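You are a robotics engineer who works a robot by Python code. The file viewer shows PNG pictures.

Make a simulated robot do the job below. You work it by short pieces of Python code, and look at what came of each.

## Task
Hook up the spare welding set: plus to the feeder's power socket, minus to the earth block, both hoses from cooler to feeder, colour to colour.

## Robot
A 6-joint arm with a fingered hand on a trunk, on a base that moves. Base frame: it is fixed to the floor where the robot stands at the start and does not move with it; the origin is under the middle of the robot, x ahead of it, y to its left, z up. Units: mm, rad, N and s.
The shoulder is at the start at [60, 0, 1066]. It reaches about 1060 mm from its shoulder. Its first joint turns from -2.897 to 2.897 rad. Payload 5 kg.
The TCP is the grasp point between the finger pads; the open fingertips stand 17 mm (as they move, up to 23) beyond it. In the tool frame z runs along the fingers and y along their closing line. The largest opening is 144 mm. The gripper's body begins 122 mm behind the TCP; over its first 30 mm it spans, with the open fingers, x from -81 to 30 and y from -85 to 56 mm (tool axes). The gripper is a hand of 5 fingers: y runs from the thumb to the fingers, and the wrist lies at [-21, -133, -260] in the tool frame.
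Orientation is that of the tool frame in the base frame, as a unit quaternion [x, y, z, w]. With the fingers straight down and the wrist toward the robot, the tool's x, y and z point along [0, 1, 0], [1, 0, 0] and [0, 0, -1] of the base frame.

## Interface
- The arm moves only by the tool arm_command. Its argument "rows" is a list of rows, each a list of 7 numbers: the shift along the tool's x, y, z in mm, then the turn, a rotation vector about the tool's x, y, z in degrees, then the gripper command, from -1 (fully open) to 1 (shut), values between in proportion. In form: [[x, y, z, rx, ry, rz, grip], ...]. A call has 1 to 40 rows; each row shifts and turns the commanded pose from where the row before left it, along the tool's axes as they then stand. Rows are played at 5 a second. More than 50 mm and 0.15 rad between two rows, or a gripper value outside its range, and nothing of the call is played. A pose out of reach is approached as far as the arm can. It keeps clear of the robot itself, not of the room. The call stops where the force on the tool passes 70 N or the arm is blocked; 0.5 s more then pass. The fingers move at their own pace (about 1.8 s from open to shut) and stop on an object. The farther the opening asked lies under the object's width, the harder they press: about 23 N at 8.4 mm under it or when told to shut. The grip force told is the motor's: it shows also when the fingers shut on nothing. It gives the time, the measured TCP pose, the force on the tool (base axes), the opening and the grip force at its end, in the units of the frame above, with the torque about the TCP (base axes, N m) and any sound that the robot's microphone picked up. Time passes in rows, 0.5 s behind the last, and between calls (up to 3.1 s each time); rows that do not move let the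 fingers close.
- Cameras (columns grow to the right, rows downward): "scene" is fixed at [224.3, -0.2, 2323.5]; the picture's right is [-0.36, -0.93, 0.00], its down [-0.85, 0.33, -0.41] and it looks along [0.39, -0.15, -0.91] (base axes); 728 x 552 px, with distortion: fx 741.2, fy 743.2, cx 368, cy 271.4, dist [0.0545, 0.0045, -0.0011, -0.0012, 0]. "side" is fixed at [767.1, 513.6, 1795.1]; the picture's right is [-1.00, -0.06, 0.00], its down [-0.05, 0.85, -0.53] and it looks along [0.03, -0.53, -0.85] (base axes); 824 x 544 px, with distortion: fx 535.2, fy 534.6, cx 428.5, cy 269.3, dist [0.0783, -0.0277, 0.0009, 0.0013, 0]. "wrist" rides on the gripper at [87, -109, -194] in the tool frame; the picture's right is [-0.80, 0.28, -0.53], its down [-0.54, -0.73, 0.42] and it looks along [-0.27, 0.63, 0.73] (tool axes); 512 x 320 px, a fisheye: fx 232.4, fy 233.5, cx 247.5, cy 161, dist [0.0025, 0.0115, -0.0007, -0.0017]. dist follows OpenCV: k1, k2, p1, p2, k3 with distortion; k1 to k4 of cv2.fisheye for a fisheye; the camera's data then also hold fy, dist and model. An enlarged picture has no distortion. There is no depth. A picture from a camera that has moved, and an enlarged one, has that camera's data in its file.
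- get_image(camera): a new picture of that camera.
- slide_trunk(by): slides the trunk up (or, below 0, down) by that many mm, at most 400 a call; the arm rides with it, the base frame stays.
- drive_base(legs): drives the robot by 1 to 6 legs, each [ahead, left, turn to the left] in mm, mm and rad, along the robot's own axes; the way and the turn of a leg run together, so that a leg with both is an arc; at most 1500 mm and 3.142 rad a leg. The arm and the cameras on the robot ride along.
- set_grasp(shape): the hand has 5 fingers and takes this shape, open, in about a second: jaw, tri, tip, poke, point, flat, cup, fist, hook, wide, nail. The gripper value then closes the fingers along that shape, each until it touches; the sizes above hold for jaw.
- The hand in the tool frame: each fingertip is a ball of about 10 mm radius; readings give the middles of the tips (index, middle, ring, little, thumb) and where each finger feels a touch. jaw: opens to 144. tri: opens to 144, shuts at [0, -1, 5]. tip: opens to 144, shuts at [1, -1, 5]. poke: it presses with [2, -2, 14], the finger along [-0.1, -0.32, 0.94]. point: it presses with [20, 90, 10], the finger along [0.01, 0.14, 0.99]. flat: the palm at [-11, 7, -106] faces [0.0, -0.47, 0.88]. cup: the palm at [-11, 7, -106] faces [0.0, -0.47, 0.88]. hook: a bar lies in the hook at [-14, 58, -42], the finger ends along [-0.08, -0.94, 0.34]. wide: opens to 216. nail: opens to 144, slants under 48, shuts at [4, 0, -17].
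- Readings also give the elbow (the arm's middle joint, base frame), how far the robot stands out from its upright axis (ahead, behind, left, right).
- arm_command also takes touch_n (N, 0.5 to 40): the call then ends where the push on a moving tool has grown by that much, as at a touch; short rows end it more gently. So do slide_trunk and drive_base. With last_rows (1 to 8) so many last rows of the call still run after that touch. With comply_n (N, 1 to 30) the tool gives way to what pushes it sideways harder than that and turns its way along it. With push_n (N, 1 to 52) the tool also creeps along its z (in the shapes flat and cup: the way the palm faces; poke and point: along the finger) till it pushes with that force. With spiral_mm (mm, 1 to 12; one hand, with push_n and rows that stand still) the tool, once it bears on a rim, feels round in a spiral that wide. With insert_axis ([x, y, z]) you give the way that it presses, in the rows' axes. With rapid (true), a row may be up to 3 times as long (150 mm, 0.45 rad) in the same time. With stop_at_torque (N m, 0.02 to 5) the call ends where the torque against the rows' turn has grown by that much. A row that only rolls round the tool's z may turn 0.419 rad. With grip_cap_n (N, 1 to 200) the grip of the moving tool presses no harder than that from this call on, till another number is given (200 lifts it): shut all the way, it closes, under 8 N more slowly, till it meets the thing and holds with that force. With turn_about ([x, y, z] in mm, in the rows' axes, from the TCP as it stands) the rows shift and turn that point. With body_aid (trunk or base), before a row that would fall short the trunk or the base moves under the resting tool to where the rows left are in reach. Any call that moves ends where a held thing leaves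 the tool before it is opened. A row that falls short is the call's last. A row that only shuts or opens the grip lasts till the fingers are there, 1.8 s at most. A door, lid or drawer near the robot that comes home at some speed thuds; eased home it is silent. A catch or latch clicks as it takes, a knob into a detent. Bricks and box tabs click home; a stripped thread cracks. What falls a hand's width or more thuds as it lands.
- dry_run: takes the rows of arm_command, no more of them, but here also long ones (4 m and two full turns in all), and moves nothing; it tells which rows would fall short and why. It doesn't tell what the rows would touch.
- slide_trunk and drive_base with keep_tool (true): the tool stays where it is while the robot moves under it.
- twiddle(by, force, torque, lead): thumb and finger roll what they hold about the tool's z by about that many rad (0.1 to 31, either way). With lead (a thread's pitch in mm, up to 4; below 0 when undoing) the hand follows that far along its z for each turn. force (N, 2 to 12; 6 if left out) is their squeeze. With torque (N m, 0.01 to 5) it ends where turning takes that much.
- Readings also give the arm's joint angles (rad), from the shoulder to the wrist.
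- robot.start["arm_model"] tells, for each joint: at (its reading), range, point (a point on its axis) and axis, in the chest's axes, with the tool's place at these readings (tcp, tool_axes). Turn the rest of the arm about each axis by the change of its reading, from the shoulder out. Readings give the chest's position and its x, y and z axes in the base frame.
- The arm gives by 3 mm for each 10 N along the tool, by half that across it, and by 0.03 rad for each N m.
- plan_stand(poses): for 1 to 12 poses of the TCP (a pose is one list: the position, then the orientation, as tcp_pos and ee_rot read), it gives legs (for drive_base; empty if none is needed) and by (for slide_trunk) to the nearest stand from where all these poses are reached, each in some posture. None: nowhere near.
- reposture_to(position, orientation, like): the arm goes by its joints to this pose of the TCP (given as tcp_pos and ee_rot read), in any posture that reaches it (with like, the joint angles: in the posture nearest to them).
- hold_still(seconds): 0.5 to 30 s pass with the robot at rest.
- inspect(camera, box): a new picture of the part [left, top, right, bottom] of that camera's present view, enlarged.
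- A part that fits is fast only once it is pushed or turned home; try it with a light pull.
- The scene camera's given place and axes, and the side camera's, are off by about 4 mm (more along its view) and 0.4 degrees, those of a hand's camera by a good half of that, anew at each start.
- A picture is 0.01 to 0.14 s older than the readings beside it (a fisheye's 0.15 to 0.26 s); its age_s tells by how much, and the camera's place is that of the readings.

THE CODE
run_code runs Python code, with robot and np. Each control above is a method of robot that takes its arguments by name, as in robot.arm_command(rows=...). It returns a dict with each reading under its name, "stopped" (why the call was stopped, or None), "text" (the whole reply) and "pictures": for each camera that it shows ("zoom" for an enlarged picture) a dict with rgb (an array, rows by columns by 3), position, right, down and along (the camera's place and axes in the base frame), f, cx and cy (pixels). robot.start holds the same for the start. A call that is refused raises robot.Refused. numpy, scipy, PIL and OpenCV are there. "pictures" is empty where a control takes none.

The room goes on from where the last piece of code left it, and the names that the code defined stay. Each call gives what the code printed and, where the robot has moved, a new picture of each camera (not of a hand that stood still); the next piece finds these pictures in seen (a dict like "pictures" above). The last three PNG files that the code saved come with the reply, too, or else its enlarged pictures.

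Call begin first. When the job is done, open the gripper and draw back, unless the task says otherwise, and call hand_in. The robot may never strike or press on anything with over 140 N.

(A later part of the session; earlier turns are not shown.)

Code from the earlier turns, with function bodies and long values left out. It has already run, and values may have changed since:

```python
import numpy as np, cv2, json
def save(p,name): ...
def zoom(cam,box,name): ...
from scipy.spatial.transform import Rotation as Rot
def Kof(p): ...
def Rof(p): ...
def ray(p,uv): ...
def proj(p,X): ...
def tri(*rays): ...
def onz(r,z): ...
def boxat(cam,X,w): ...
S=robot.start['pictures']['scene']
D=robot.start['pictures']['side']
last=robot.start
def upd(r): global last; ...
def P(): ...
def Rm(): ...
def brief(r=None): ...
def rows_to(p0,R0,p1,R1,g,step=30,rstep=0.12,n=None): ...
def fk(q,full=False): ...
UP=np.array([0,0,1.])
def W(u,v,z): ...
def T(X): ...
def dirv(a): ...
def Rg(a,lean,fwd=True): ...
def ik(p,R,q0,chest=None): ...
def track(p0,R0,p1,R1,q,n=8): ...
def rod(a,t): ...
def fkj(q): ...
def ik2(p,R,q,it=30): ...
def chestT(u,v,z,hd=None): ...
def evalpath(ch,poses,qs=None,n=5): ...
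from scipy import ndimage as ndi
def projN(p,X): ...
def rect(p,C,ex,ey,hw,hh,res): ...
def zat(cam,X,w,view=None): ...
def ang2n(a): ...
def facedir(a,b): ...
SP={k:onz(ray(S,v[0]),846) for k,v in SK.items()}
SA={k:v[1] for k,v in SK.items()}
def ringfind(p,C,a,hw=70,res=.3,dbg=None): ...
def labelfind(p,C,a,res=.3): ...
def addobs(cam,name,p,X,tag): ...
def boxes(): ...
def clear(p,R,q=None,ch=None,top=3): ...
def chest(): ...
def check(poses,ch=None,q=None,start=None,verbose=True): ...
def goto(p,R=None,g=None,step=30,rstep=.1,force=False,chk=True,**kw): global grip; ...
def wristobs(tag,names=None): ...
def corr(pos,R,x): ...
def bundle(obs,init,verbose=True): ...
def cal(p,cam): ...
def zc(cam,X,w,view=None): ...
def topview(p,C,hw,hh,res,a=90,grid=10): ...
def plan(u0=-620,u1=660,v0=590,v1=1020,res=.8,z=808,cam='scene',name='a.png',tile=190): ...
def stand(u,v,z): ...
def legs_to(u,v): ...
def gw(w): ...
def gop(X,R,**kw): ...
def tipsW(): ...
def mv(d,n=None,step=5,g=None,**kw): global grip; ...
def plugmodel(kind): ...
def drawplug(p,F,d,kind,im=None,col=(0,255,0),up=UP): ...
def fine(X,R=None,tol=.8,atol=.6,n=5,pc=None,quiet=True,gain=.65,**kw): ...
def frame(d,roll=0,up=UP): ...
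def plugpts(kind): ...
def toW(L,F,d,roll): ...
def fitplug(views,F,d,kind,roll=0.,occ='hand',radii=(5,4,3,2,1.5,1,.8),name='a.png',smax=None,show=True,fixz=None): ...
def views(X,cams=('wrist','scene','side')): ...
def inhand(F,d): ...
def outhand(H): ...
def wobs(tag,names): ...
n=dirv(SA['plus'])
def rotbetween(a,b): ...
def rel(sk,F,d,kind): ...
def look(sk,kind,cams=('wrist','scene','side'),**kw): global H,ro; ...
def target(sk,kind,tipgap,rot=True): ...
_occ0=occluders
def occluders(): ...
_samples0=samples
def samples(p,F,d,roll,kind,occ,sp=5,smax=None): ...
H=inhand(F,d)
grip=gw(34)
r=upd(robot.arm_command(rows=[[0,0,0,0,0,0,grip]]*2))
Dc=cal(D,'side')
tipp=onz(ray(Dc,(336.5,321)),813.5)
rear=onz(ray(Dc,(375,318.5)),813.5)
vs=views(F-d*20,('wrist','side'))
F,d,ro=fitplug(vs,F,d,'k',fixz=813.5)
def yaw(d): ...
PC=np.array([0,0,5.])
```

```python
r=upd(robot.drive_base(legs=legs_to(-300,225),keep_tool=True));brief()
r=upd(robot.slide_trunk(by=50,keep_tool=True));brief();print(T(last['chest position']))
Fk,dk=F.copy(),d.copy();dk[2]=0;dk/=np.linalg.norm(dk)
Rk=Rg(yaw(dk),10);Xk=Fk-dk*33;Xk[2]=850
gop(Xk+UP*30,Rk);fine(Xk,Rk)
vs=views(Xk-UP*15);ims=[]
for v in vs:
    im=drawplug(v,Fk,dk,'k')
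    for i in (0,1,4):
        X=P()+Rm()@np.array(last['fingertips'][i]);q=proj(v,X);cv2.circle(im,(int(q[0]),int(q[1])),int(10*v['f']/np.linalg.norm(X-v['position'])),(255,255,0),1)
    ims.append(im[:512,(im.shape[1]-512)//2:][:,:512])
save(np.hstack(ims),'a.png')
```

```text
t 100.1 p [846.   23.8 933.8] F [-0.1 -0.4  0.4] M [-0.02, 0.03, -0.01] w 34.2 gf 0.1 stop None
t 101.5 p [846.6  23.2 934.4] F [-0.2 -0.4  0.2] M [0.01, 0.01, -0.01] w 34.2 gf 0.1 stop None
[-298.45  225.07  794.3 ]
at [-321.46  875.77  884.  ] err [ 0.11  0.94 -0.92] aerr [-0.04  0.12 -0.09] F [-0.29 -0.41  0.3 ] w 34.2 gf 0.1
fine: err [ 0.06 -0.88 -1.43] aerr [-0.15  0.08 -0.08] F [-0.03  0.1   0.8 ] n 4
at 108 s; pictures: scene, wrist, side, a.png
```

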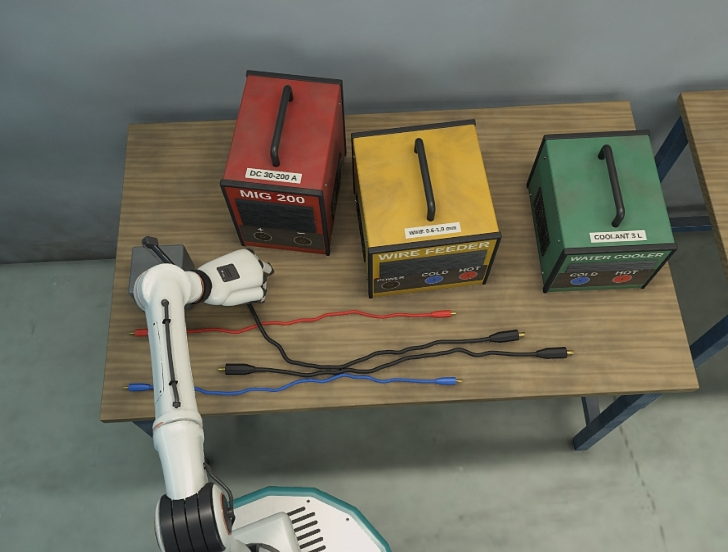

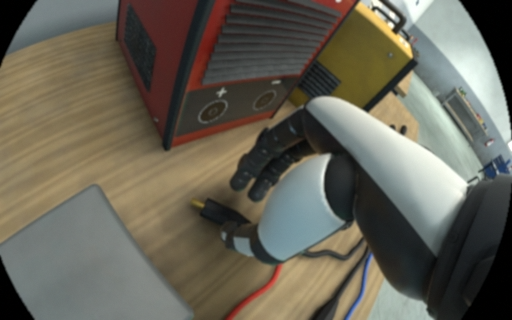

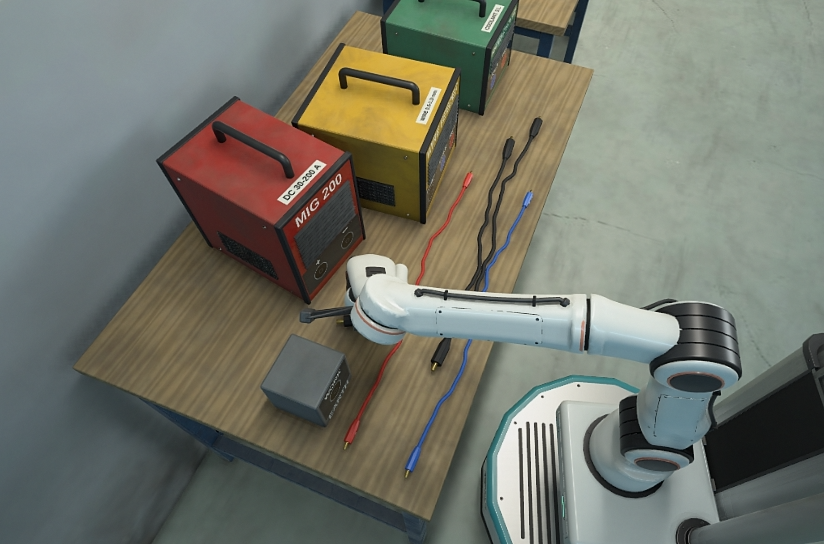

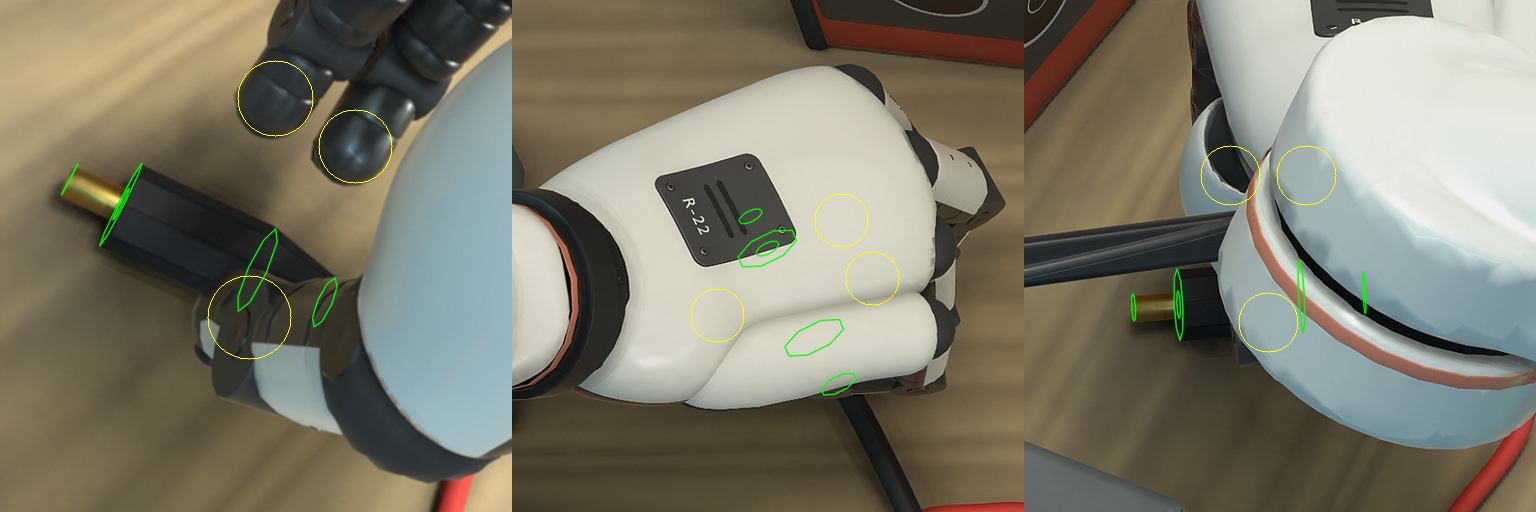

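```python
def tips3(): return [T(P()+Rm()@np.array(last['fingertips'][i])).round(1).tolist() for i in (0,1,4)]
def still(n=2,g=None,**kw):
    global grip
    if g is not None: grip=g
    return upd(robot.arm_command(rows=[[0,0,0,0,0,0,grip]]*n,**kw))
X=Xk.copy();X[2]=828;fine(X,Rk,tol=1)
r=mv(-UP*21,step=1.5,touch_n=3);print(tips3(),last.get('touch'),T(P()+Rm()@PC-Xk))
r=still(5,1.0);brief();print(tips3(),last.get('touch'))
mv(UP*40,step=5);print(last['fingertips'],last.get('touch'))
F=Fk+UP*40
F,d,ro=fitplug(views(F,('wrist',)),F,dk,'k');H=inhand(F,d);print(H)
```

```text
fine: err [-0.64 -0.37 -0.43] aerr [-0.15  0.07  0.03] F [-0.29 -0.09  0.3 ] n 4
at [-319.34  875.41  819.7 ] F [0.82 0.37 1.6 ] w 33.5 gf 0.1 stop stopped in row 13: the force on the tool changed by as much as was asked; the commanded pose now lies on the row's line, as far along as the tool got
[[-300.6, 898.9, 815.2], [-289.9, 876.3, 812.0], [-344.6, 863.7, 815.3]] [None, [-18.3, 23.9, 16.6], None, None, None] [  2.23   0.55 -35.23]
t 116.8 p [930.7  34.7 819.5] F [-0.5  0.   0.6] M [0.02, 0.0, -0.01] w 16.5 gf 23.2 stop None
[[-310.2, 894.2, 815.5], [-299.7, 871.9, 812.2], [-338.1, 867.5, 815.7]] [[12.5, 9.6, 5.2], [-10.7, 10.0, 4.3], None, None, [1.7, -10.9, 3.5]]
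at [-320.02  874.56  858.6 ] F [ 0.03 -0.41 -0.4 ] w 15.1 gf 23.5 stop None
[[12.6, 14.4, 5.0], [-12.4, 17.7, 5.2], [-36.4, -5.8, -92.9], [-53.2, -8.3, -100.1], [1.2, -16.2, 2.7]] [[11.0, 8.3, 8.2], [-10.7, 9.8, 8.2], None, None, [1.4, -10.6, 6.4]]
fit F [-344.66  903.93  866.16] yaw 108.9 pitch 0.6 roll 42.3 good 0.86
(array([37.95, -9.31, -1.39]), array([0.98, 0.12, 0.16]))
at 119 s; pictures: scene, wrist, side, a.png
```

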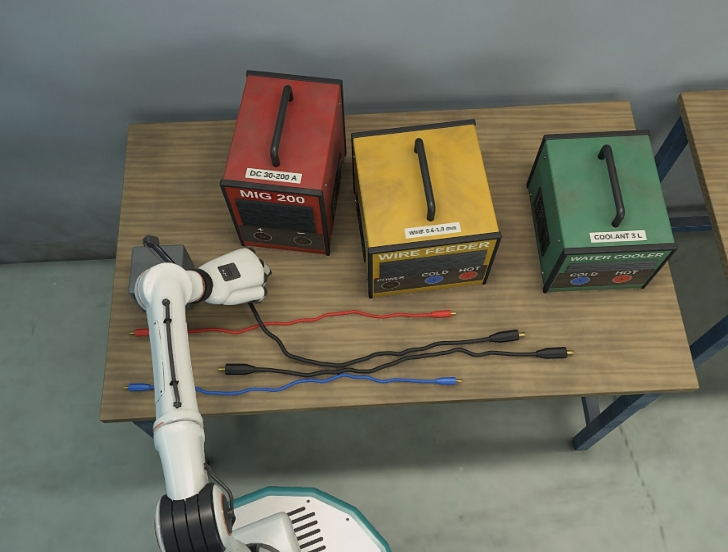

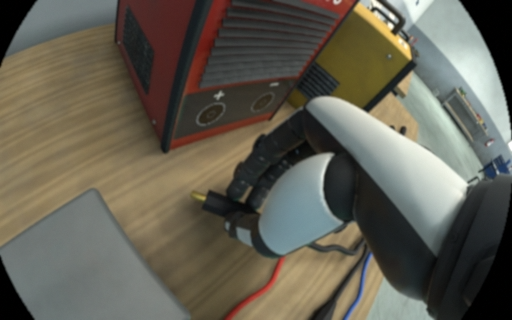

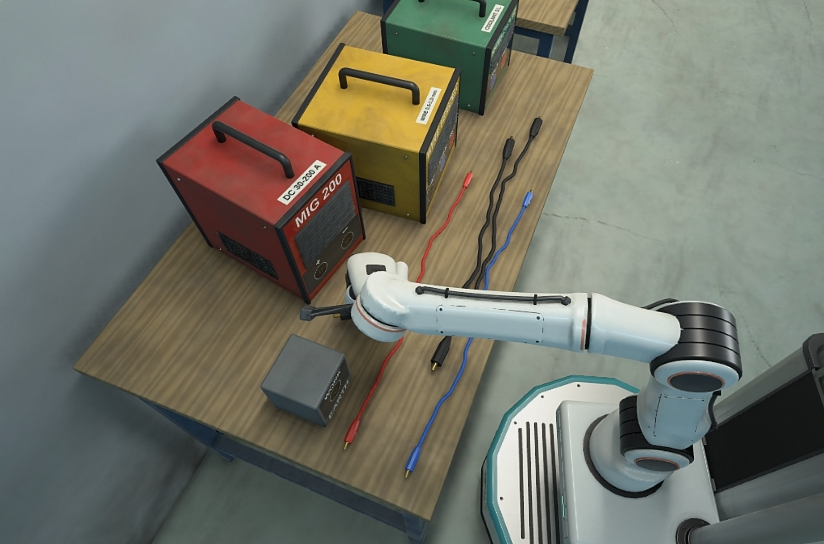

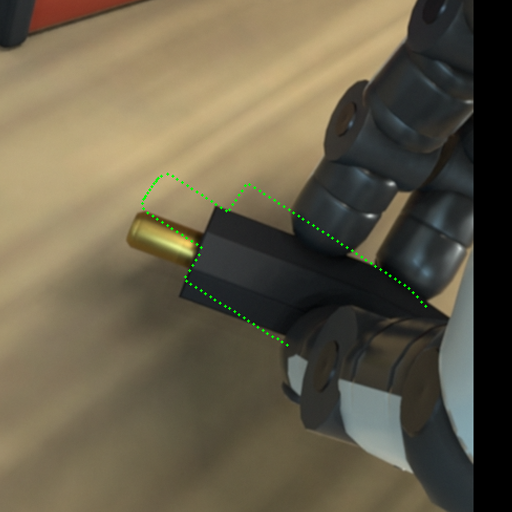

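```python
ZT=800.5
ims=[]
for i in range(3):
    r=upd(robot.hold_still(seconds=2));print(r['t'],r['gripper_width'],r['grip_force'],r['touch'],r['fingertips'][0],r['fingertips'][1],r['fingertips'][4])
    ims.append(robot.inspect(camera='wrist',box=[180,160,290,270])['pictures']['zoom']['rgb'])
save(np.hstack(ims),'a.png')
```

```text
121.2 14.9 23.5 [[10.5, 7.1, 8.0], [-12.9, 8.8, 8.2], None, None, [0.2, -10.3, 6.7]] [11.6, 13.5, 4.8] [-12.9, 15.5, 4.8] [1.2, -16.2, 2.7]
123.2 14.8 22.7 [[11.0, 7.2, 7.3], [-13.0, 8.8, 8.1], None, None, [0.2, -11.3, 5.6]] [11.6, 13.5, 4.8] [-12.9, 15.5, 4.8] [0.3, -17.2, 2.7]
125.2 14.9 22.8 [[10.4, 6.8, 8.6], [-11.7, 8.7, 8.6], None, None, [0.2, -10.1, 5.8]] [13.3, 13.6, 5.6] [-12.9, 15.5, 4.8] [0.3, -17.2, 2.7]
at 125 s; pictures: scene, wrist, side, a.png
```

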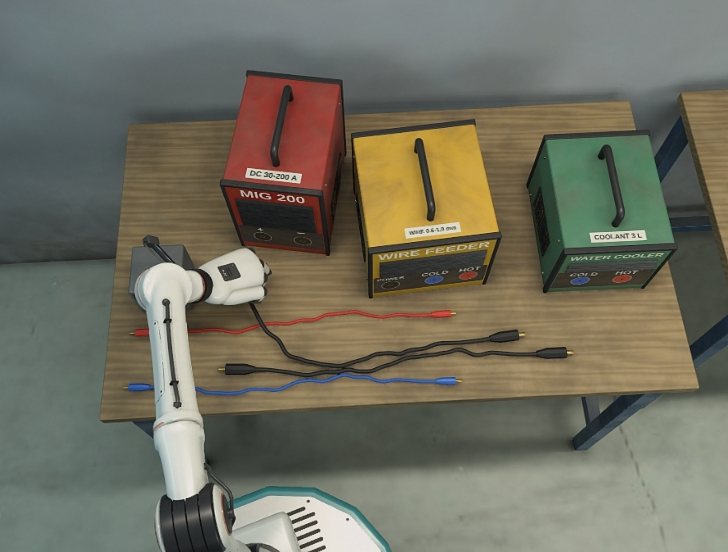

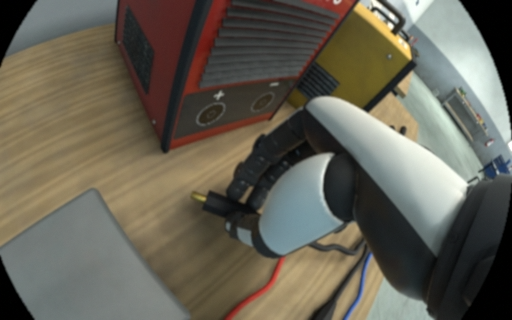

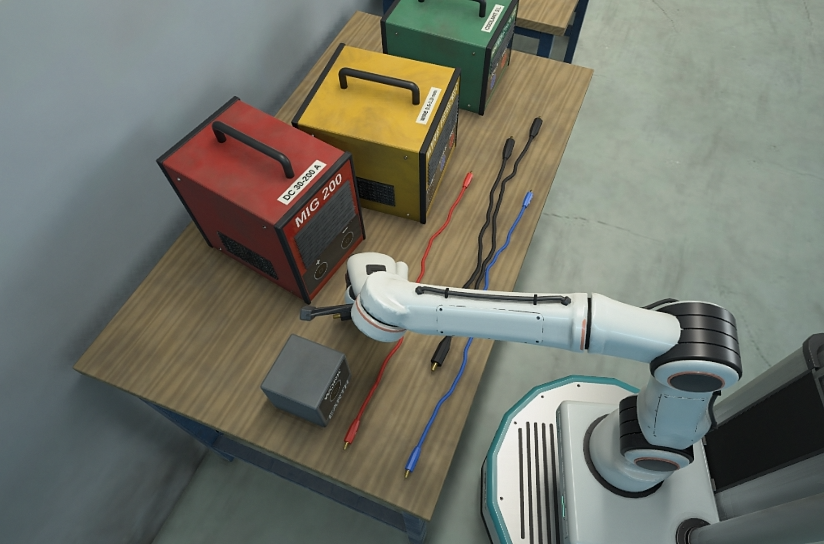

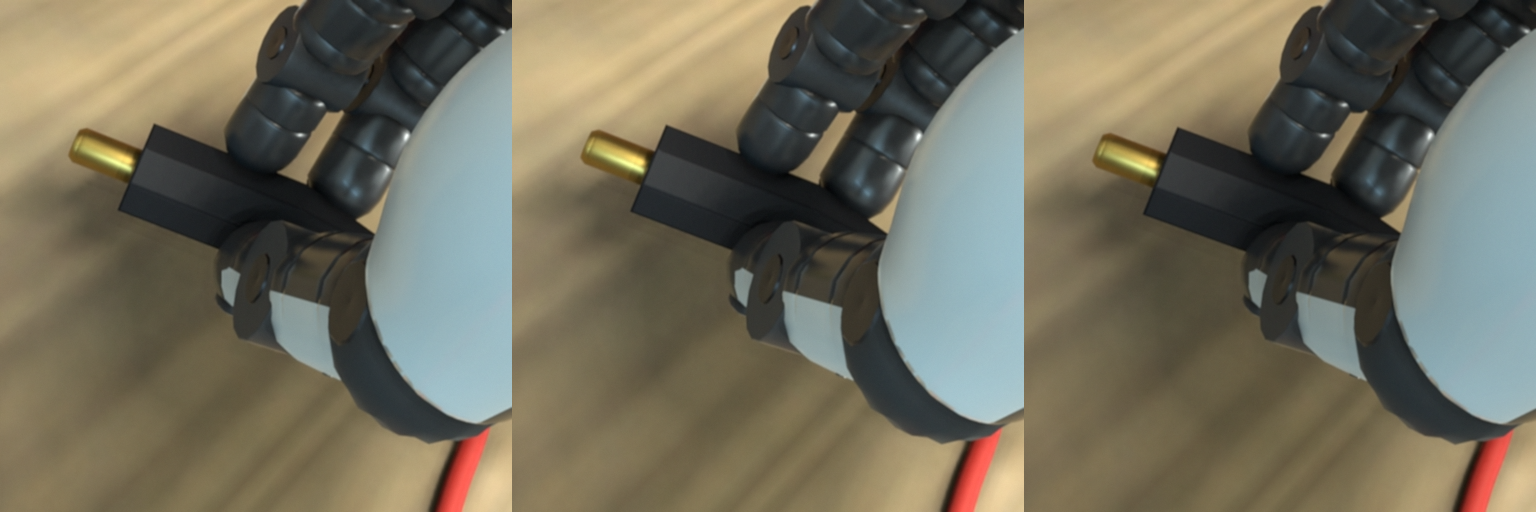

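```python
def coarse(p,F,d,kind,roll=0.,span=9,aspan=12):
    "search shift across the view and turn about the view ray"
    occ=occluders();im=ndi.gaussian_filter(np.sqrt(p['rgb'].astype(np.float32)),(2,2,0));gy,gx=np.gradient(im,axis=(0,1))
    mmpx=np.linalg.norm(F-p['position'])/p['f'];r=(F-p['position']);r/=np.linalg.norm(r);best=(-1,)
    Rp=Rof(p);a1=Rp[0]-r*(Rp[0]@r);a1/=np.linalg.norm(a1);a2=np.cross(r,a1)
    J=np.array([proj(p,F+a1)-proj(p,F),proj(p,F+a2)-proj(p,F)])
    g=np.arange(-span,span+.1,.6);sh=np.array(np.meshgrid(g,g)).reshape(2,-1).T
    for a in np.arange(-aspan,aspan+.1,3):
        dd=Rot.from_rotvec(r*np.radians(a)).apply(d);o=samples(p,F,dd,roll,kind,occ,sp=1.5/mmpx);o=o[o[:,0]>-18]
        q=projN(p,toW(o[:,:3],F,dd,roll))[None]+(sh@J)[:,None];xi=np.clip(q[...,0].round().astype(int),0,im.shape[1]-1);yi=np.clip(q[...,1].round().astype(int),0,im.shape[0]-1)
        s=np.minimum(np.linalg.norm(gx[yi,xi]*o[None,:,3:4]+gy[yi,xi]*o[None,:,4:5],axis=2),.6).mean(1);k=s.argmax()
        if s[k]>best[0]: best=(s[k],F+a1*sh[k,0]+a2*sh[k,1],dd)
    return best[1],best[2]
def look(sk,kind,cams=('wrist','scene','side'),only={},co=True,radii=(2.5,2,1.5,1,.8),**kw):
    global H,ro,vs
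    F,d=outhand(H);vs=views(F+d*3,cams)
    for v,c_ in zip(vs,cams):
        if c_ in only: v['only']=only[c_]
    if co: F,d=coarse(vs[0],F,d,kind,ro)
    F,d,ro=fitplug(vs,F,d,kind,roll=ro,radii=radii,**kw);H=inhand(F,d);print('  H',H[0],np.degrees(np.arcsin(H[1][1:])))
    if sk: return rel(sk,F,d,kind)
H=(np.array([32,-2,14.]),np.array([.985,-.03,.17]));H=(H[0],H[1]/np.linalg.norm(H[1]));ro=0.
look(None,'k',('wrist',),name='b.png')
gop(SP['plus']-n*85+UP*10,Rg(85,35),step=8,rstep=.05)
look('plus','k')
```

```text
fit F [-338.85  906.71  839.03] yaw 119.8 pitch -5.7 roll -21.4 good 0.94
  H [33.28 -2.8  25.28] [-3.95 15.62]
at [-284.29  898.89  870.3 ] err [ 0.5   0.42 -1.07] aerr [ 0.05  0.03 -0.1 ] F [ 0.67  0.22 -0.3 ] w 14.4 gf 23.1
fit F [-284.69  940.    867.71] yaw 90.8 pitch 16.3 roll -22.9 good 0.86
  H [31.99 -4.09 25.98] [-5.54 18.56]
  tip right -10.2 up 14.9 ahead -31.9 | face right -7.2 up 10.4 ahead -47.0 | dir right -10.9 up 16.3 deg
at 129 s; pictures: scene, wrist, side, b.png, a.png
```

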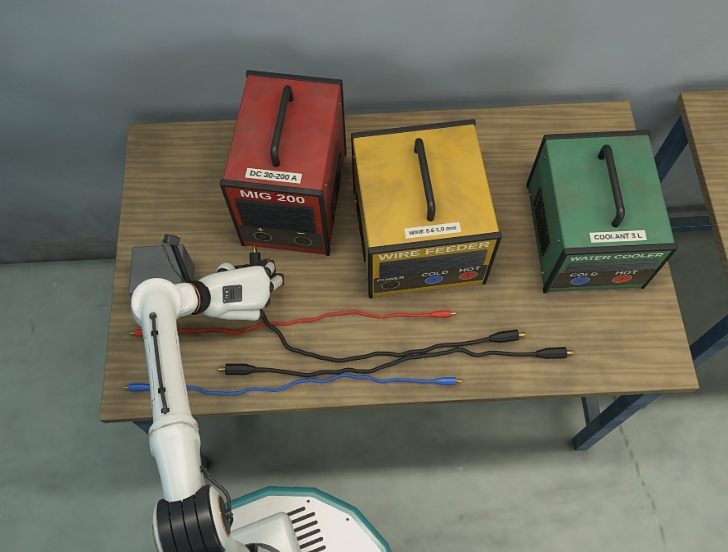

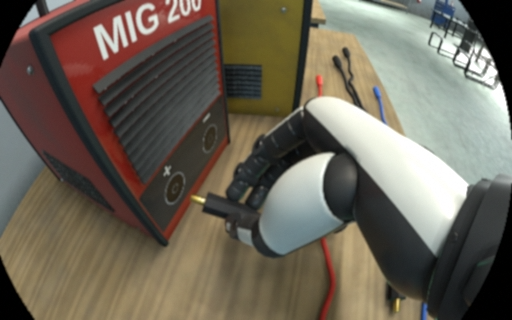

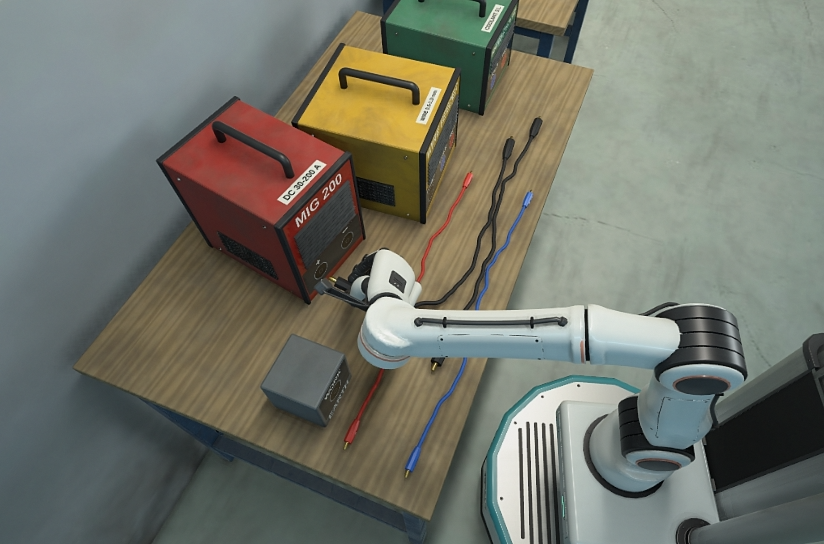

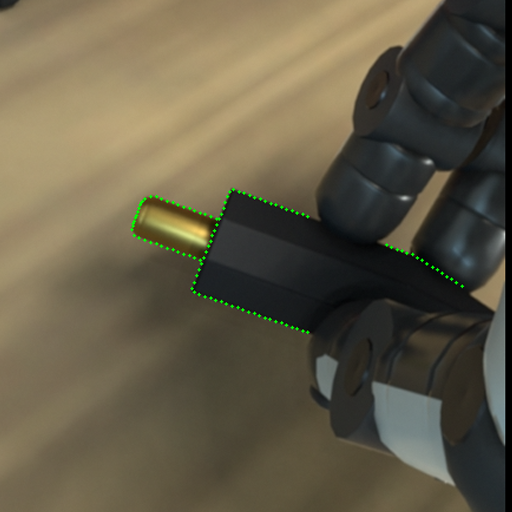

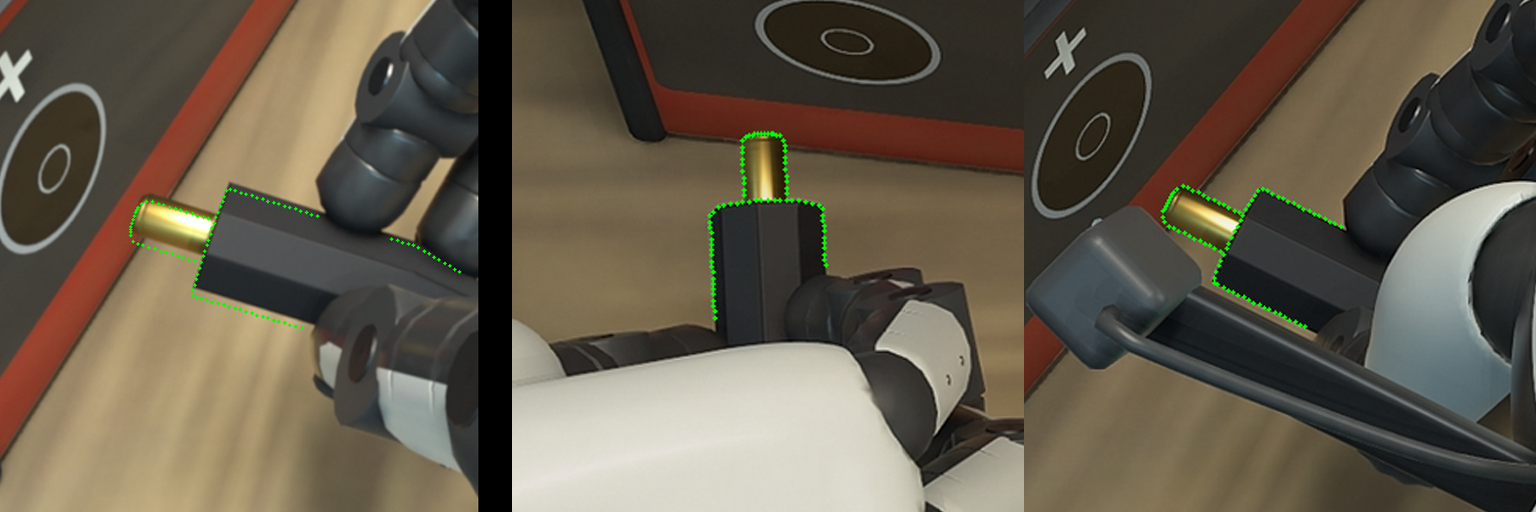

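```python
brief();print(last['touch'])
wobs(13,['plus','minus'])
look('plus','k',name='a.png')
brief();print(last['touch'])
F,d=outhand(H)
fitplug(vs[1:],F,d,'k',roll=ro,radii=(1.5,1,.8),show=False)
fitplug(vs[:2],F,d,'k',roll=ro,radii=(2,1.5,1,.8),show=False)
fitplug(vs[:1],F,d,'k',roll=ro,radii=(2,1.5,1,.8),show=False)
```

```text
t 129.4 p [942.6  -7.4 870.6] F [-0.1 -0.7 -0.6] M [-0.02, 0.04, 0.05] w 14.3 gf 23.0 stop None
[[10.3, 6.8, 8.8], [-12.9, 8.8, 7.2], None, None, [0.0, -10.3, 6.7]]
plus [-267.22  984.55  863.28] 1.0 18.97 True
minus [-179.61  968.24  863.49] 1.0 18.94 True
  res plus [ 1.36 -0.21  0.69]
  res minus [ 1.03 -0.3   0.89]
fit F [-284.48  940.05  867.2 ] yaw 90.4 pitch 15.7 roll -23.6 good 0.85
  H [31.79 -3.89 26.36] [-5.24 19.22]
  tip right -10.0 up 14.3 ahead -31.8 | face right -7.0 up 9.9 ahead -46.9 | dir right -10.6 up 15.7 deg
t 130.4 p [942.6  -7.4 870.5] F [ 0.5  0.5 -0.7] M [-0.01, 0.03, 0.07] w 14.4 gf 22.7 stop None
[[9.5, 7.1, 8.7], [-13.0, 8.9, 6.7], None, None, [-0.8, -10.1, 6.7]]
fit F [-284.49  940.17  867.21] yaw 90.4 pitch 16.5 roll -23.7 good 0.94
fit F [-284.14  939.23  869.47] yaw 90.1 pitch 16.5 roll -20.1 good 0.94
fit F [-280.73  941.44  863.32] yaw 89.7 pitch 15.4 roll -25.1 good 0.97
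at 130 s; pictures: scene, wrist, side, a.png
```

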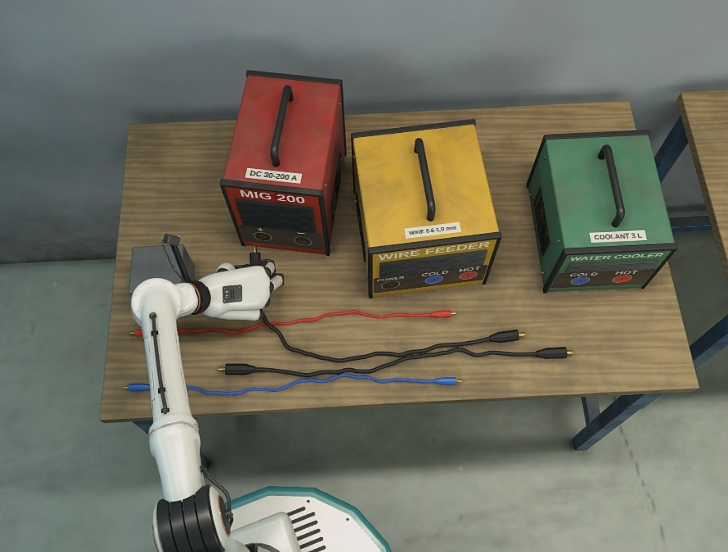

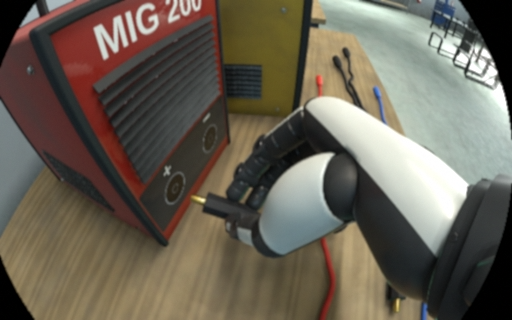

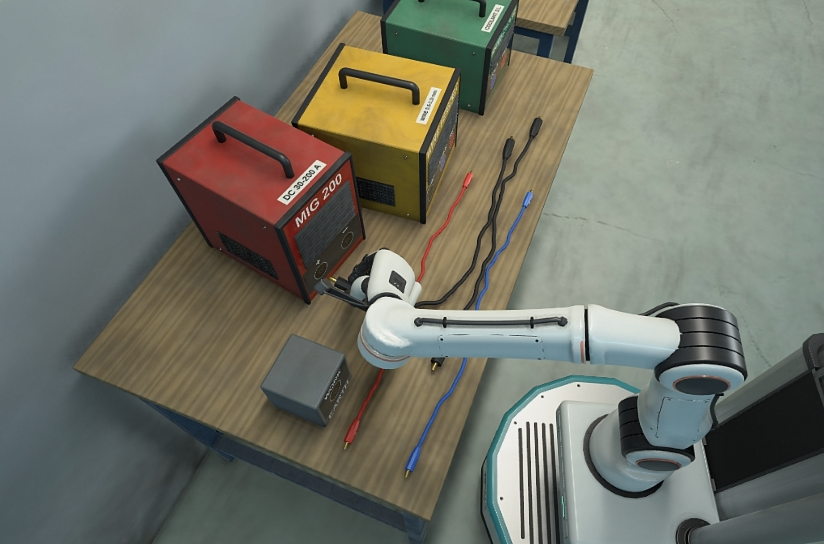

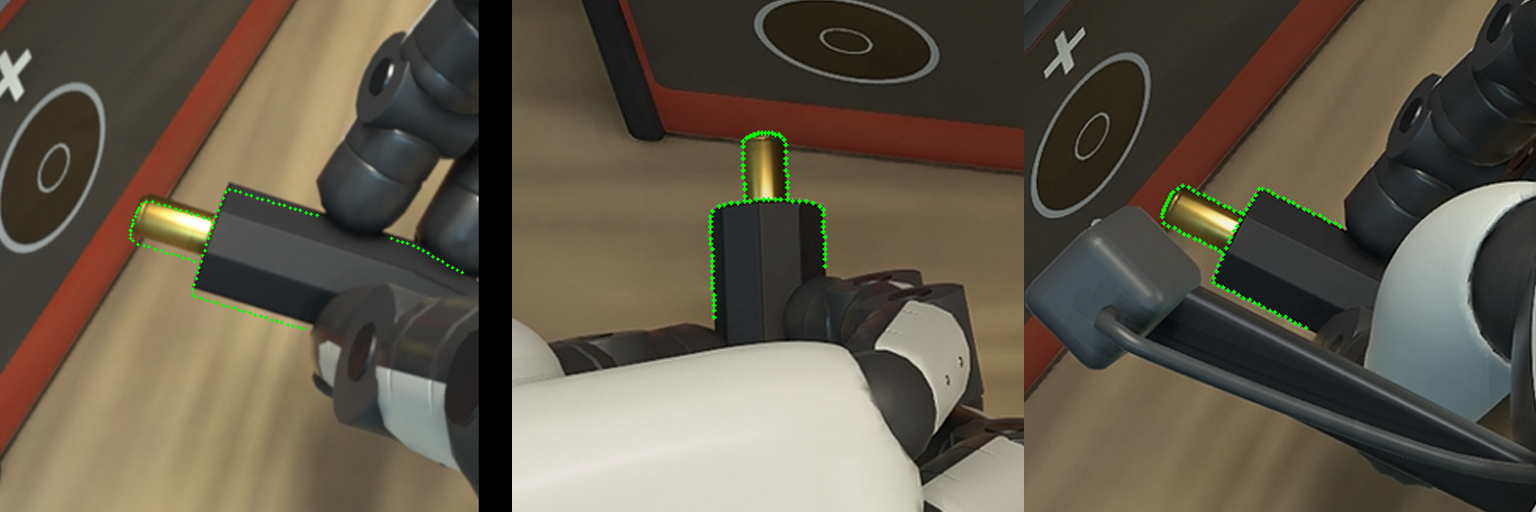

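```python
def wshift(sks):
    "shift of the wrist camera that puts the rings where they are known to be"
    v=robot.get_image(camera='wrist')['pictures']['wrist'];A=np.eye(3)*.02;b=np.zeros(3);ok=[]
    for k in sks:
        dv=SP[k]-v['position'];dist=np.linalg.norm(dv);uv=proj(v,SP[k])
        if dv@dirv(SA[k])/dist<.08 or not(10<uv[0]<502 and 10<uv[1]<310): continue
        z=zc('wrist',SP[k],int(max(54,232*80/dist)),v);X,q,r_=ringfind(z,SP[k],SA[k],hw=36,res=.4)
        if q>.7 and abs(r_-19.3)<.8:
            r=X-z['position'];r/=np.linalg.norm(r);M=np.eye(3)-np.outer(r,r);A+=M;b+=M@(SP[k]-X);ok.append(k)
    return np.linalg.solve(A,b),ok
WS=np.zeros(3)
def look(sk,kind,cams=('wrist','scene','side'),only={},co=True,radii=(2.5,1.5,1,.8),rings=None,**kw):
    global H,ro,vs,WS
    F,d=outhand(H);vs=views(F+d*3,cams)
    WS,ok=wshift(rings or ([sk] if sk else []));print('  wshift',T(WS),ok)
    for v,c_ in zip(vs,cams):
        if c_ in only: v['only']=only[c_]
        if c_=='wrist': v['position']=v['position']+WS
    F=F+WS
    if co: F,d=coarse(vs[0],F,d,kind,ro,span=6,aspan=6)
    F,d,ro=fitplug(vs,F,d,kind,roll=ro,radii=radii,**kw);H=inhand(F-WS,d);print('  H',H[0],np.degrees(np.arcsin(H[1][1:])))
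    if sk: return rel(sk,F,d,kind)
look('plus','k',rings=['plus','minus'],show=False)
X,R,tip=target('plus','k',15)
check([(X-R@tip,R),(X+n*31-R@tip,R)])
goto(X-R@tip,R,step=5,rstep=.04);fine(X,R,pc=tip,n=3)
look('plus','k',('wrist','scene'),only={'scene':8});print(last['touch'])
```

```text
wshift [-1.4   0.11 -0.52] ['plus', 'minus']
fit F [-284.45  940.19  866.96] yaw 90.2 pitch 16.4 roll -22.9 good 0.94
  H [32.03 -2.46 26.3 ] [-5.01 18.5 ]
  tip right -9.9 up 14.2 ahead -31.7 | face right -7.0 up 9.7 ahead -46.8 | dir right -10.3 up 16.4 deg
  to [-283.  916.  872.] smin 0.27 marg 0.96 err 0.2 (36, 'cam', 'migg') [ 0.09  0.39  0.    1.26 -1.32  1.9   1.59]
  to [-277.  947.  872.] smin 0.24 marg 0.93 err 0.0 (27, 'thM', 'migg') [ 0.11  0.49  0.    1.12 -1.34  1.93  1.53]
at [-282.8   915.99  872.8 ] err [-0.11 -0.44  0.79] aerr [-0.05 -0.26  0.06] F [ 0.19  0.06 -0.7 ] w 14.4 gf 23.0
stopped in row 2: the held thing left the tool; the commanded pose is now the measured one
fine: err [-0.92  0.17  0.51] aerr [ 0.07 -0.26  0.06] F [0.67 0.22 0.1 ] n 0
  wshift [ 0.21 -1.    0.02] ['plus']
fit F [-270.32  961.16  852.79] yaw 83.7 pitch -1.2 roll -59.1 good 0.95
  H [38.62  0.25 33.9 ] [-9.33 19.65]
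  tip right 1.8 up -4.8 ahead -7.6 | face right 3.0 up -4.5 ahead -23.6 | dir right -4.3 up -1.2 deg
Traceback (most recent call last):
  File "code35", line 28, in <module>
    look('plus','k',('wrist','scene'),only={'scene':8});print(last['touch'])
                                                              ~~~~^^^^^^^^^
KeyError: 'touch'
at 135 s; pictures: scene, wrist, side, a.png
```

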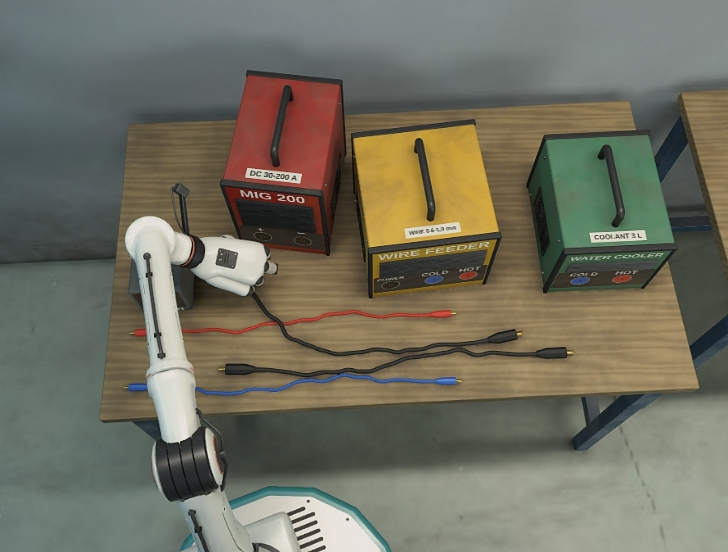

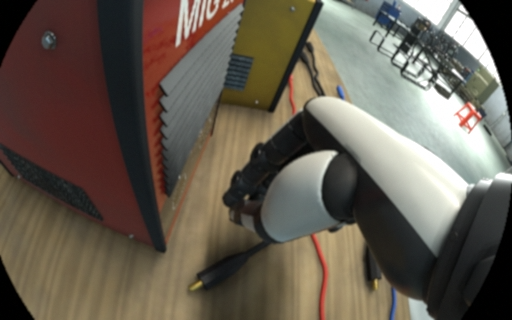

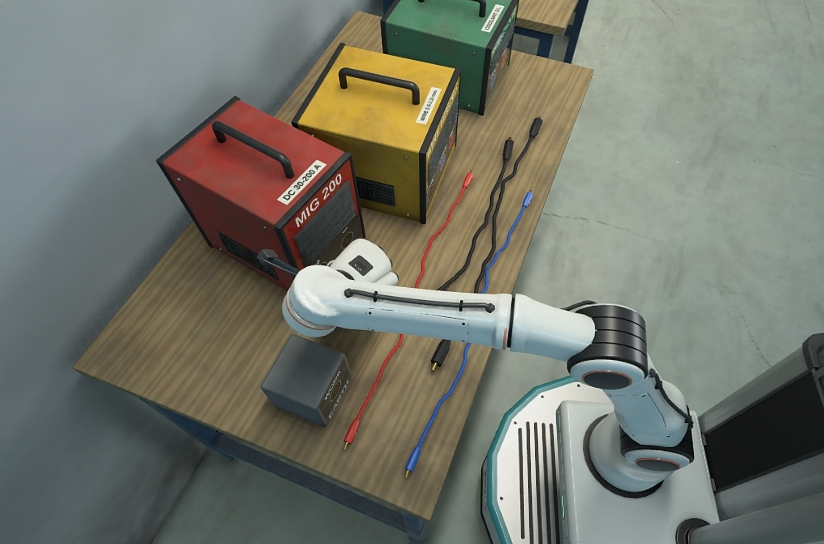

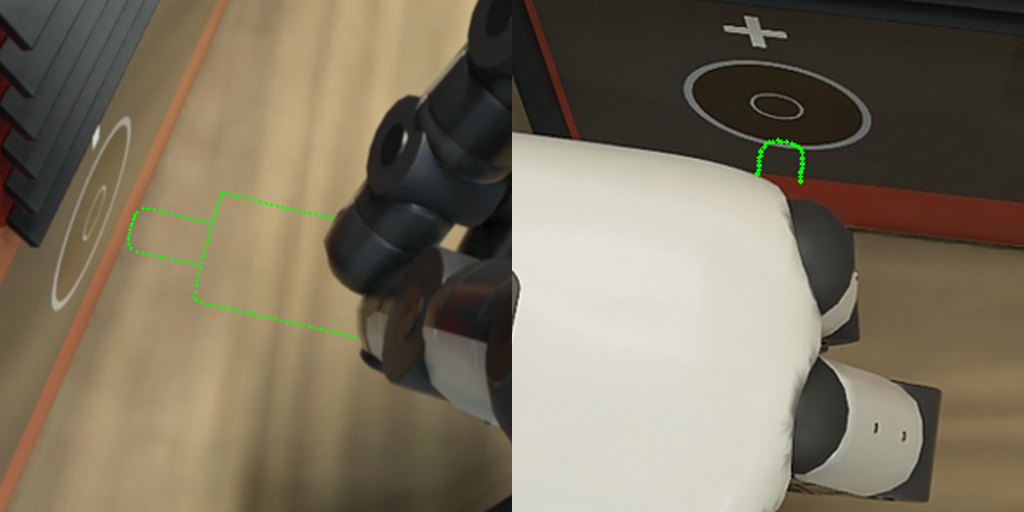

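```python
gop(W(-290,850,900),Rg(90,25),g=gw(34))
gop(W(-270,760,980),Rg(140,40))
Rv=Rg(197,58);gop(W(-250,720,1000),Rv)
ims=[]
def prof(cam,res=.25,hw=75,hh=65,ax='x',c0=(0,0,-35)):
    C=P()+Rm()@np.array(c0,float);z=zc(cam,C,135 if cam=='side' else 130);R=Rm()
    ex=R[:,1] if ax=='x' else R[:,0]
    im=rect(z,C,ex,R[:,2],hw,hh,res).copy()
    for x in np.arange(-(hw//10)*10,hw+1,10):
        for y in np.arange(-200,100,10):
            yy=y-c0[2];xx=x-(c0[1] if ax=='x' else c0[0])
            if abs(yy)<=hh: cv2.circle(im,(int(round((xx+hw)/res)),int(round((yy+hh)/res))),2 if (x==0 and y==0) else 1,(0,255,0) if (x==0 or y==0) else (0,255,255),-1)
    return im
for sh,w in (('tri',24),('tip',18),('nail',32),('nail',22),('nail',14),('nail',0)):
    if last['shape']!=sh: upd(robot.set_grasp(shape=sh))
    still(3,gw(w));print(sh,w,last['gripper_width'],last['fingertips'][0],last['fingertips'][1],last['fingertips'][4]);ims.append(prof('side'))
save(np.vstack([np.hstack(ims[:3]),np.hstack(ims[3:])]),'a.png')
```

```text
at [-288.89  846.4   904.9 ] err [ 1.07 -1.39  0.37] aerr [0.13 0.08 0.21] F [ 0.09 -0.29  0.9 ] w 30.7 gf 0.0
at [-276.21  787.65  956.8 ] err [ -8.71  29.8  -27.03] aerr [ -4.74  -2.3  -16.54] F [-0.57  0.45 -0.4 ] w 32.5 gf 0.1
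at [-276.21  787.65  956.8 ] err [-30.3   66.49 -45.85] aerr [ -9.64 -22.79 -72.22] F [-0.09  0.29 -0.1 ] w 32.5 gf 0.0
tri 24 22.6 [12.2, 22.4, 5.8] [-11.6, 22.9, 6.1] [0.4, -22.9, 4.1]
tip 18 15.4 [0.5, 18.4, 6.1] [-12.5, -4.9, -66.8] [-0.5, -20.9, 4.5]
nail 32 31.3 [2.4, 25.7, -16.2] [-12.5, -4.9, -66.8] [2.9, -27.5, -18.1]
nail 22 22.0 [3.7, 22.0, -16.7] [-12.6, -6.1, -67.1] [3.5, -23.1, -17.5]
nail 14 13.9 [4.6, 18.6, -16.4] [-13.2, -5.4, -66.5] [3.3, -17.5, -18.7]
nail 0 0.2 [6.4, 5.4, -15.7] [-12.2, -5.6, -75.1] [2.4, -8.2, -19.2]
at 154 s; pictures: scene, wrist, side, a.png
```

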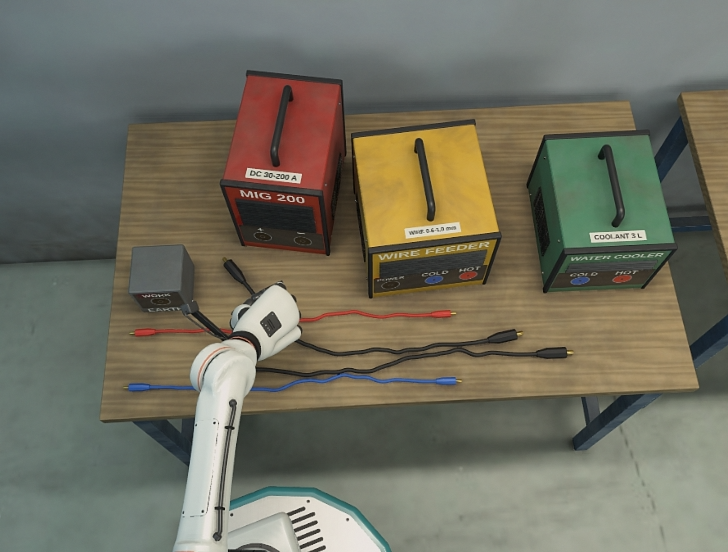

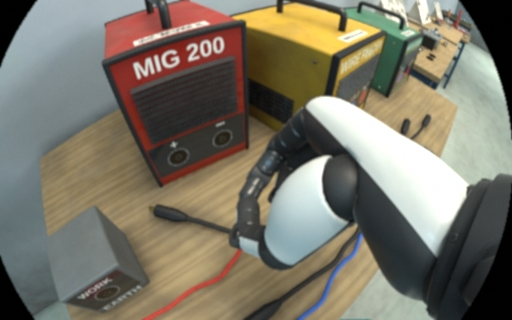

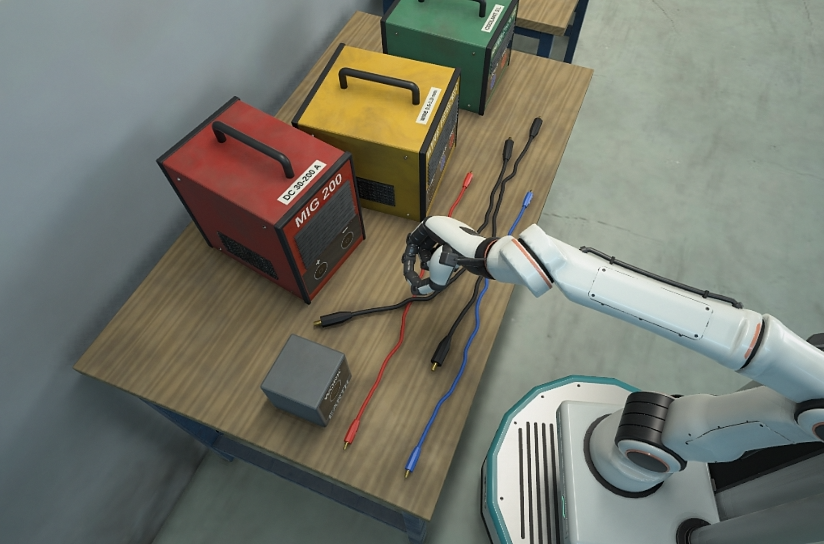

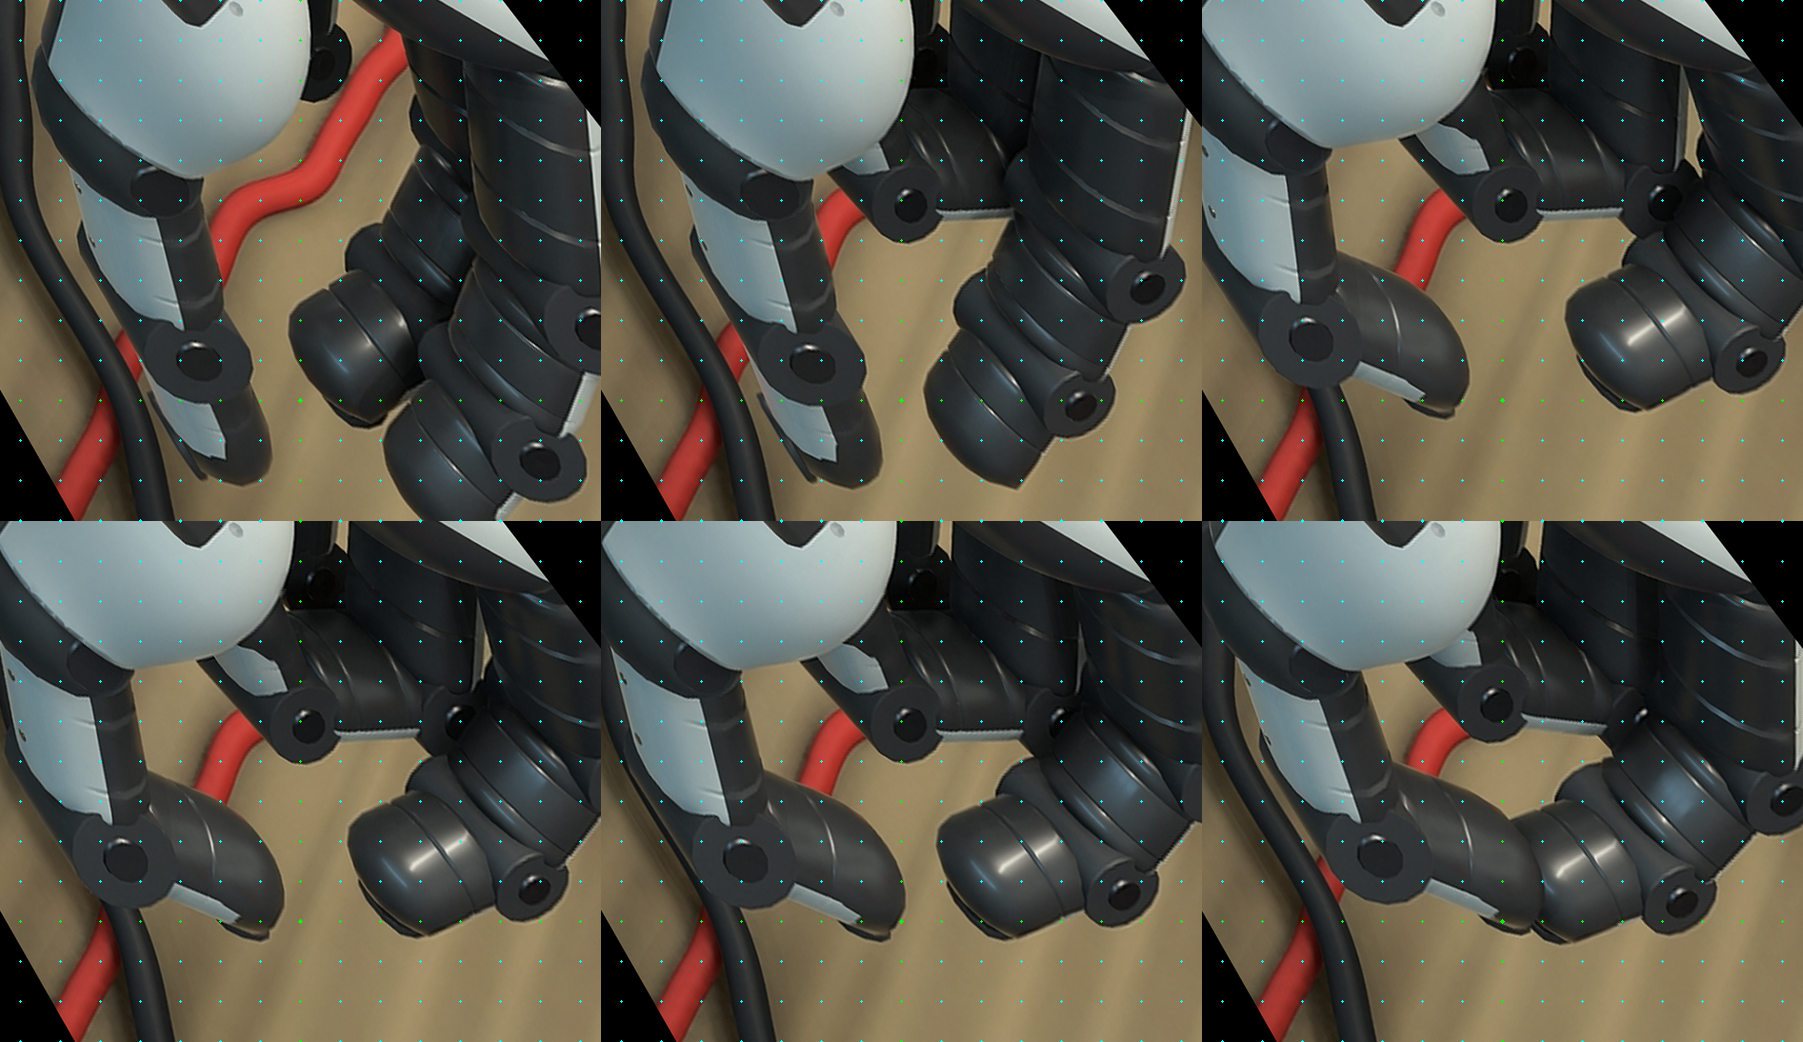

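```python
print(last['text'])
r=robot.dry_run(rows=rows_to(P(),Rm(),W(-270,760,980),Rg(140,40),grip));print(r['text']);print({k:v for k,v in r.items() if k not in('text','pictures')})
r=robot.dry_run(rows=rows_to(P(),Rm(),W(-250,800,1000),Rv,grip));print(r['text'])
```

```text
t: 154.0
tcp_pos: [834.5, 19.2, 956.9]
ee_rot: [0.946, 0.124, 0.296, -0.051]
force: [0.3, 0.8, -0.1]
mean force: [0.17, -0.21, -0.01]
moment: [-0.01, -0.04, 0.0]
gripper_width: 0.2
grip_force: 22.4
shape: nail
fingertips: [[6.4, 5.4, -15.7], [-12.2, -5.6, -75.1], [-35.5, -10.1, -85.2], [-50.6, -10.8, -93.9], [2.4, -8.2, -19.2]]
joint angles: [0.393, -0.436, 0.0, 2.028, -0.487, 0.866, 1.005]
elbow: [258.5, 259.5, 1129.5]
joints allow a turn about the tool's z of: [3.316, 0.0]
trunk travel left (down, up): [-203.0, 387.0]
robot x, y, heading: [308.7, 213.3, -0.013]
stands out: [546.0, 319.0, 319.0, 319.0]
chest position: [306.6, 214.8, 794.8]
chest axes: [[1.0, -0.0096, -0.0001], [0.0096, 1.0, -0.0001], [0.0001, 0.0001, 1.0]]
would fall short: row 1, 2, 3 (row 1: the arm would meet the robot's body; short by 12.0 mm and 0.105 rad; the last pose is in reach with the trunk moved by -150.0 mm; with body_aid the robot looks for a place from which the rows are in reach)
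fingertips at the last pose, as now bent (base frame): [[805.0, 12.0, 997.0], [756.0, -6.0, 1031.0], [733.0, -15.0, 1023.0], [717.0, -23.0, 1020.0], [794.0, 22.0, 997.0]]
{'stopped': None, 'would fall short': "row 1, 2, 3 (row 1: the arm would meet the robot's body; short by 12.0 mm and 0.105 rad; the last pose is in reach with the trunk moved by -150.0 mm; with body_aid the robot looks for a place from which the rows are in reach)", 'fingertips at the last pose, as now bent (base frame)': [[805.0, 12.0, 997.0], [756.0, -6.0, 1031.0], [733.0, -15.0, 1023.0], [717.0, -23.0, 1020.0], [794.0, 22.0, 997.0]]}
every row is in reach
fingertips at the last pose, as now bent (base frame): [[845.0, -21.0, 1014.0], [833.0, -81.0, 1030.0], [828.0, -101.0, 1016.0], [826.0, -117.0, 1007.0], [831.0, -25.0, 1013.0]]
at 154 s; pictures: scene, wrist, side
```

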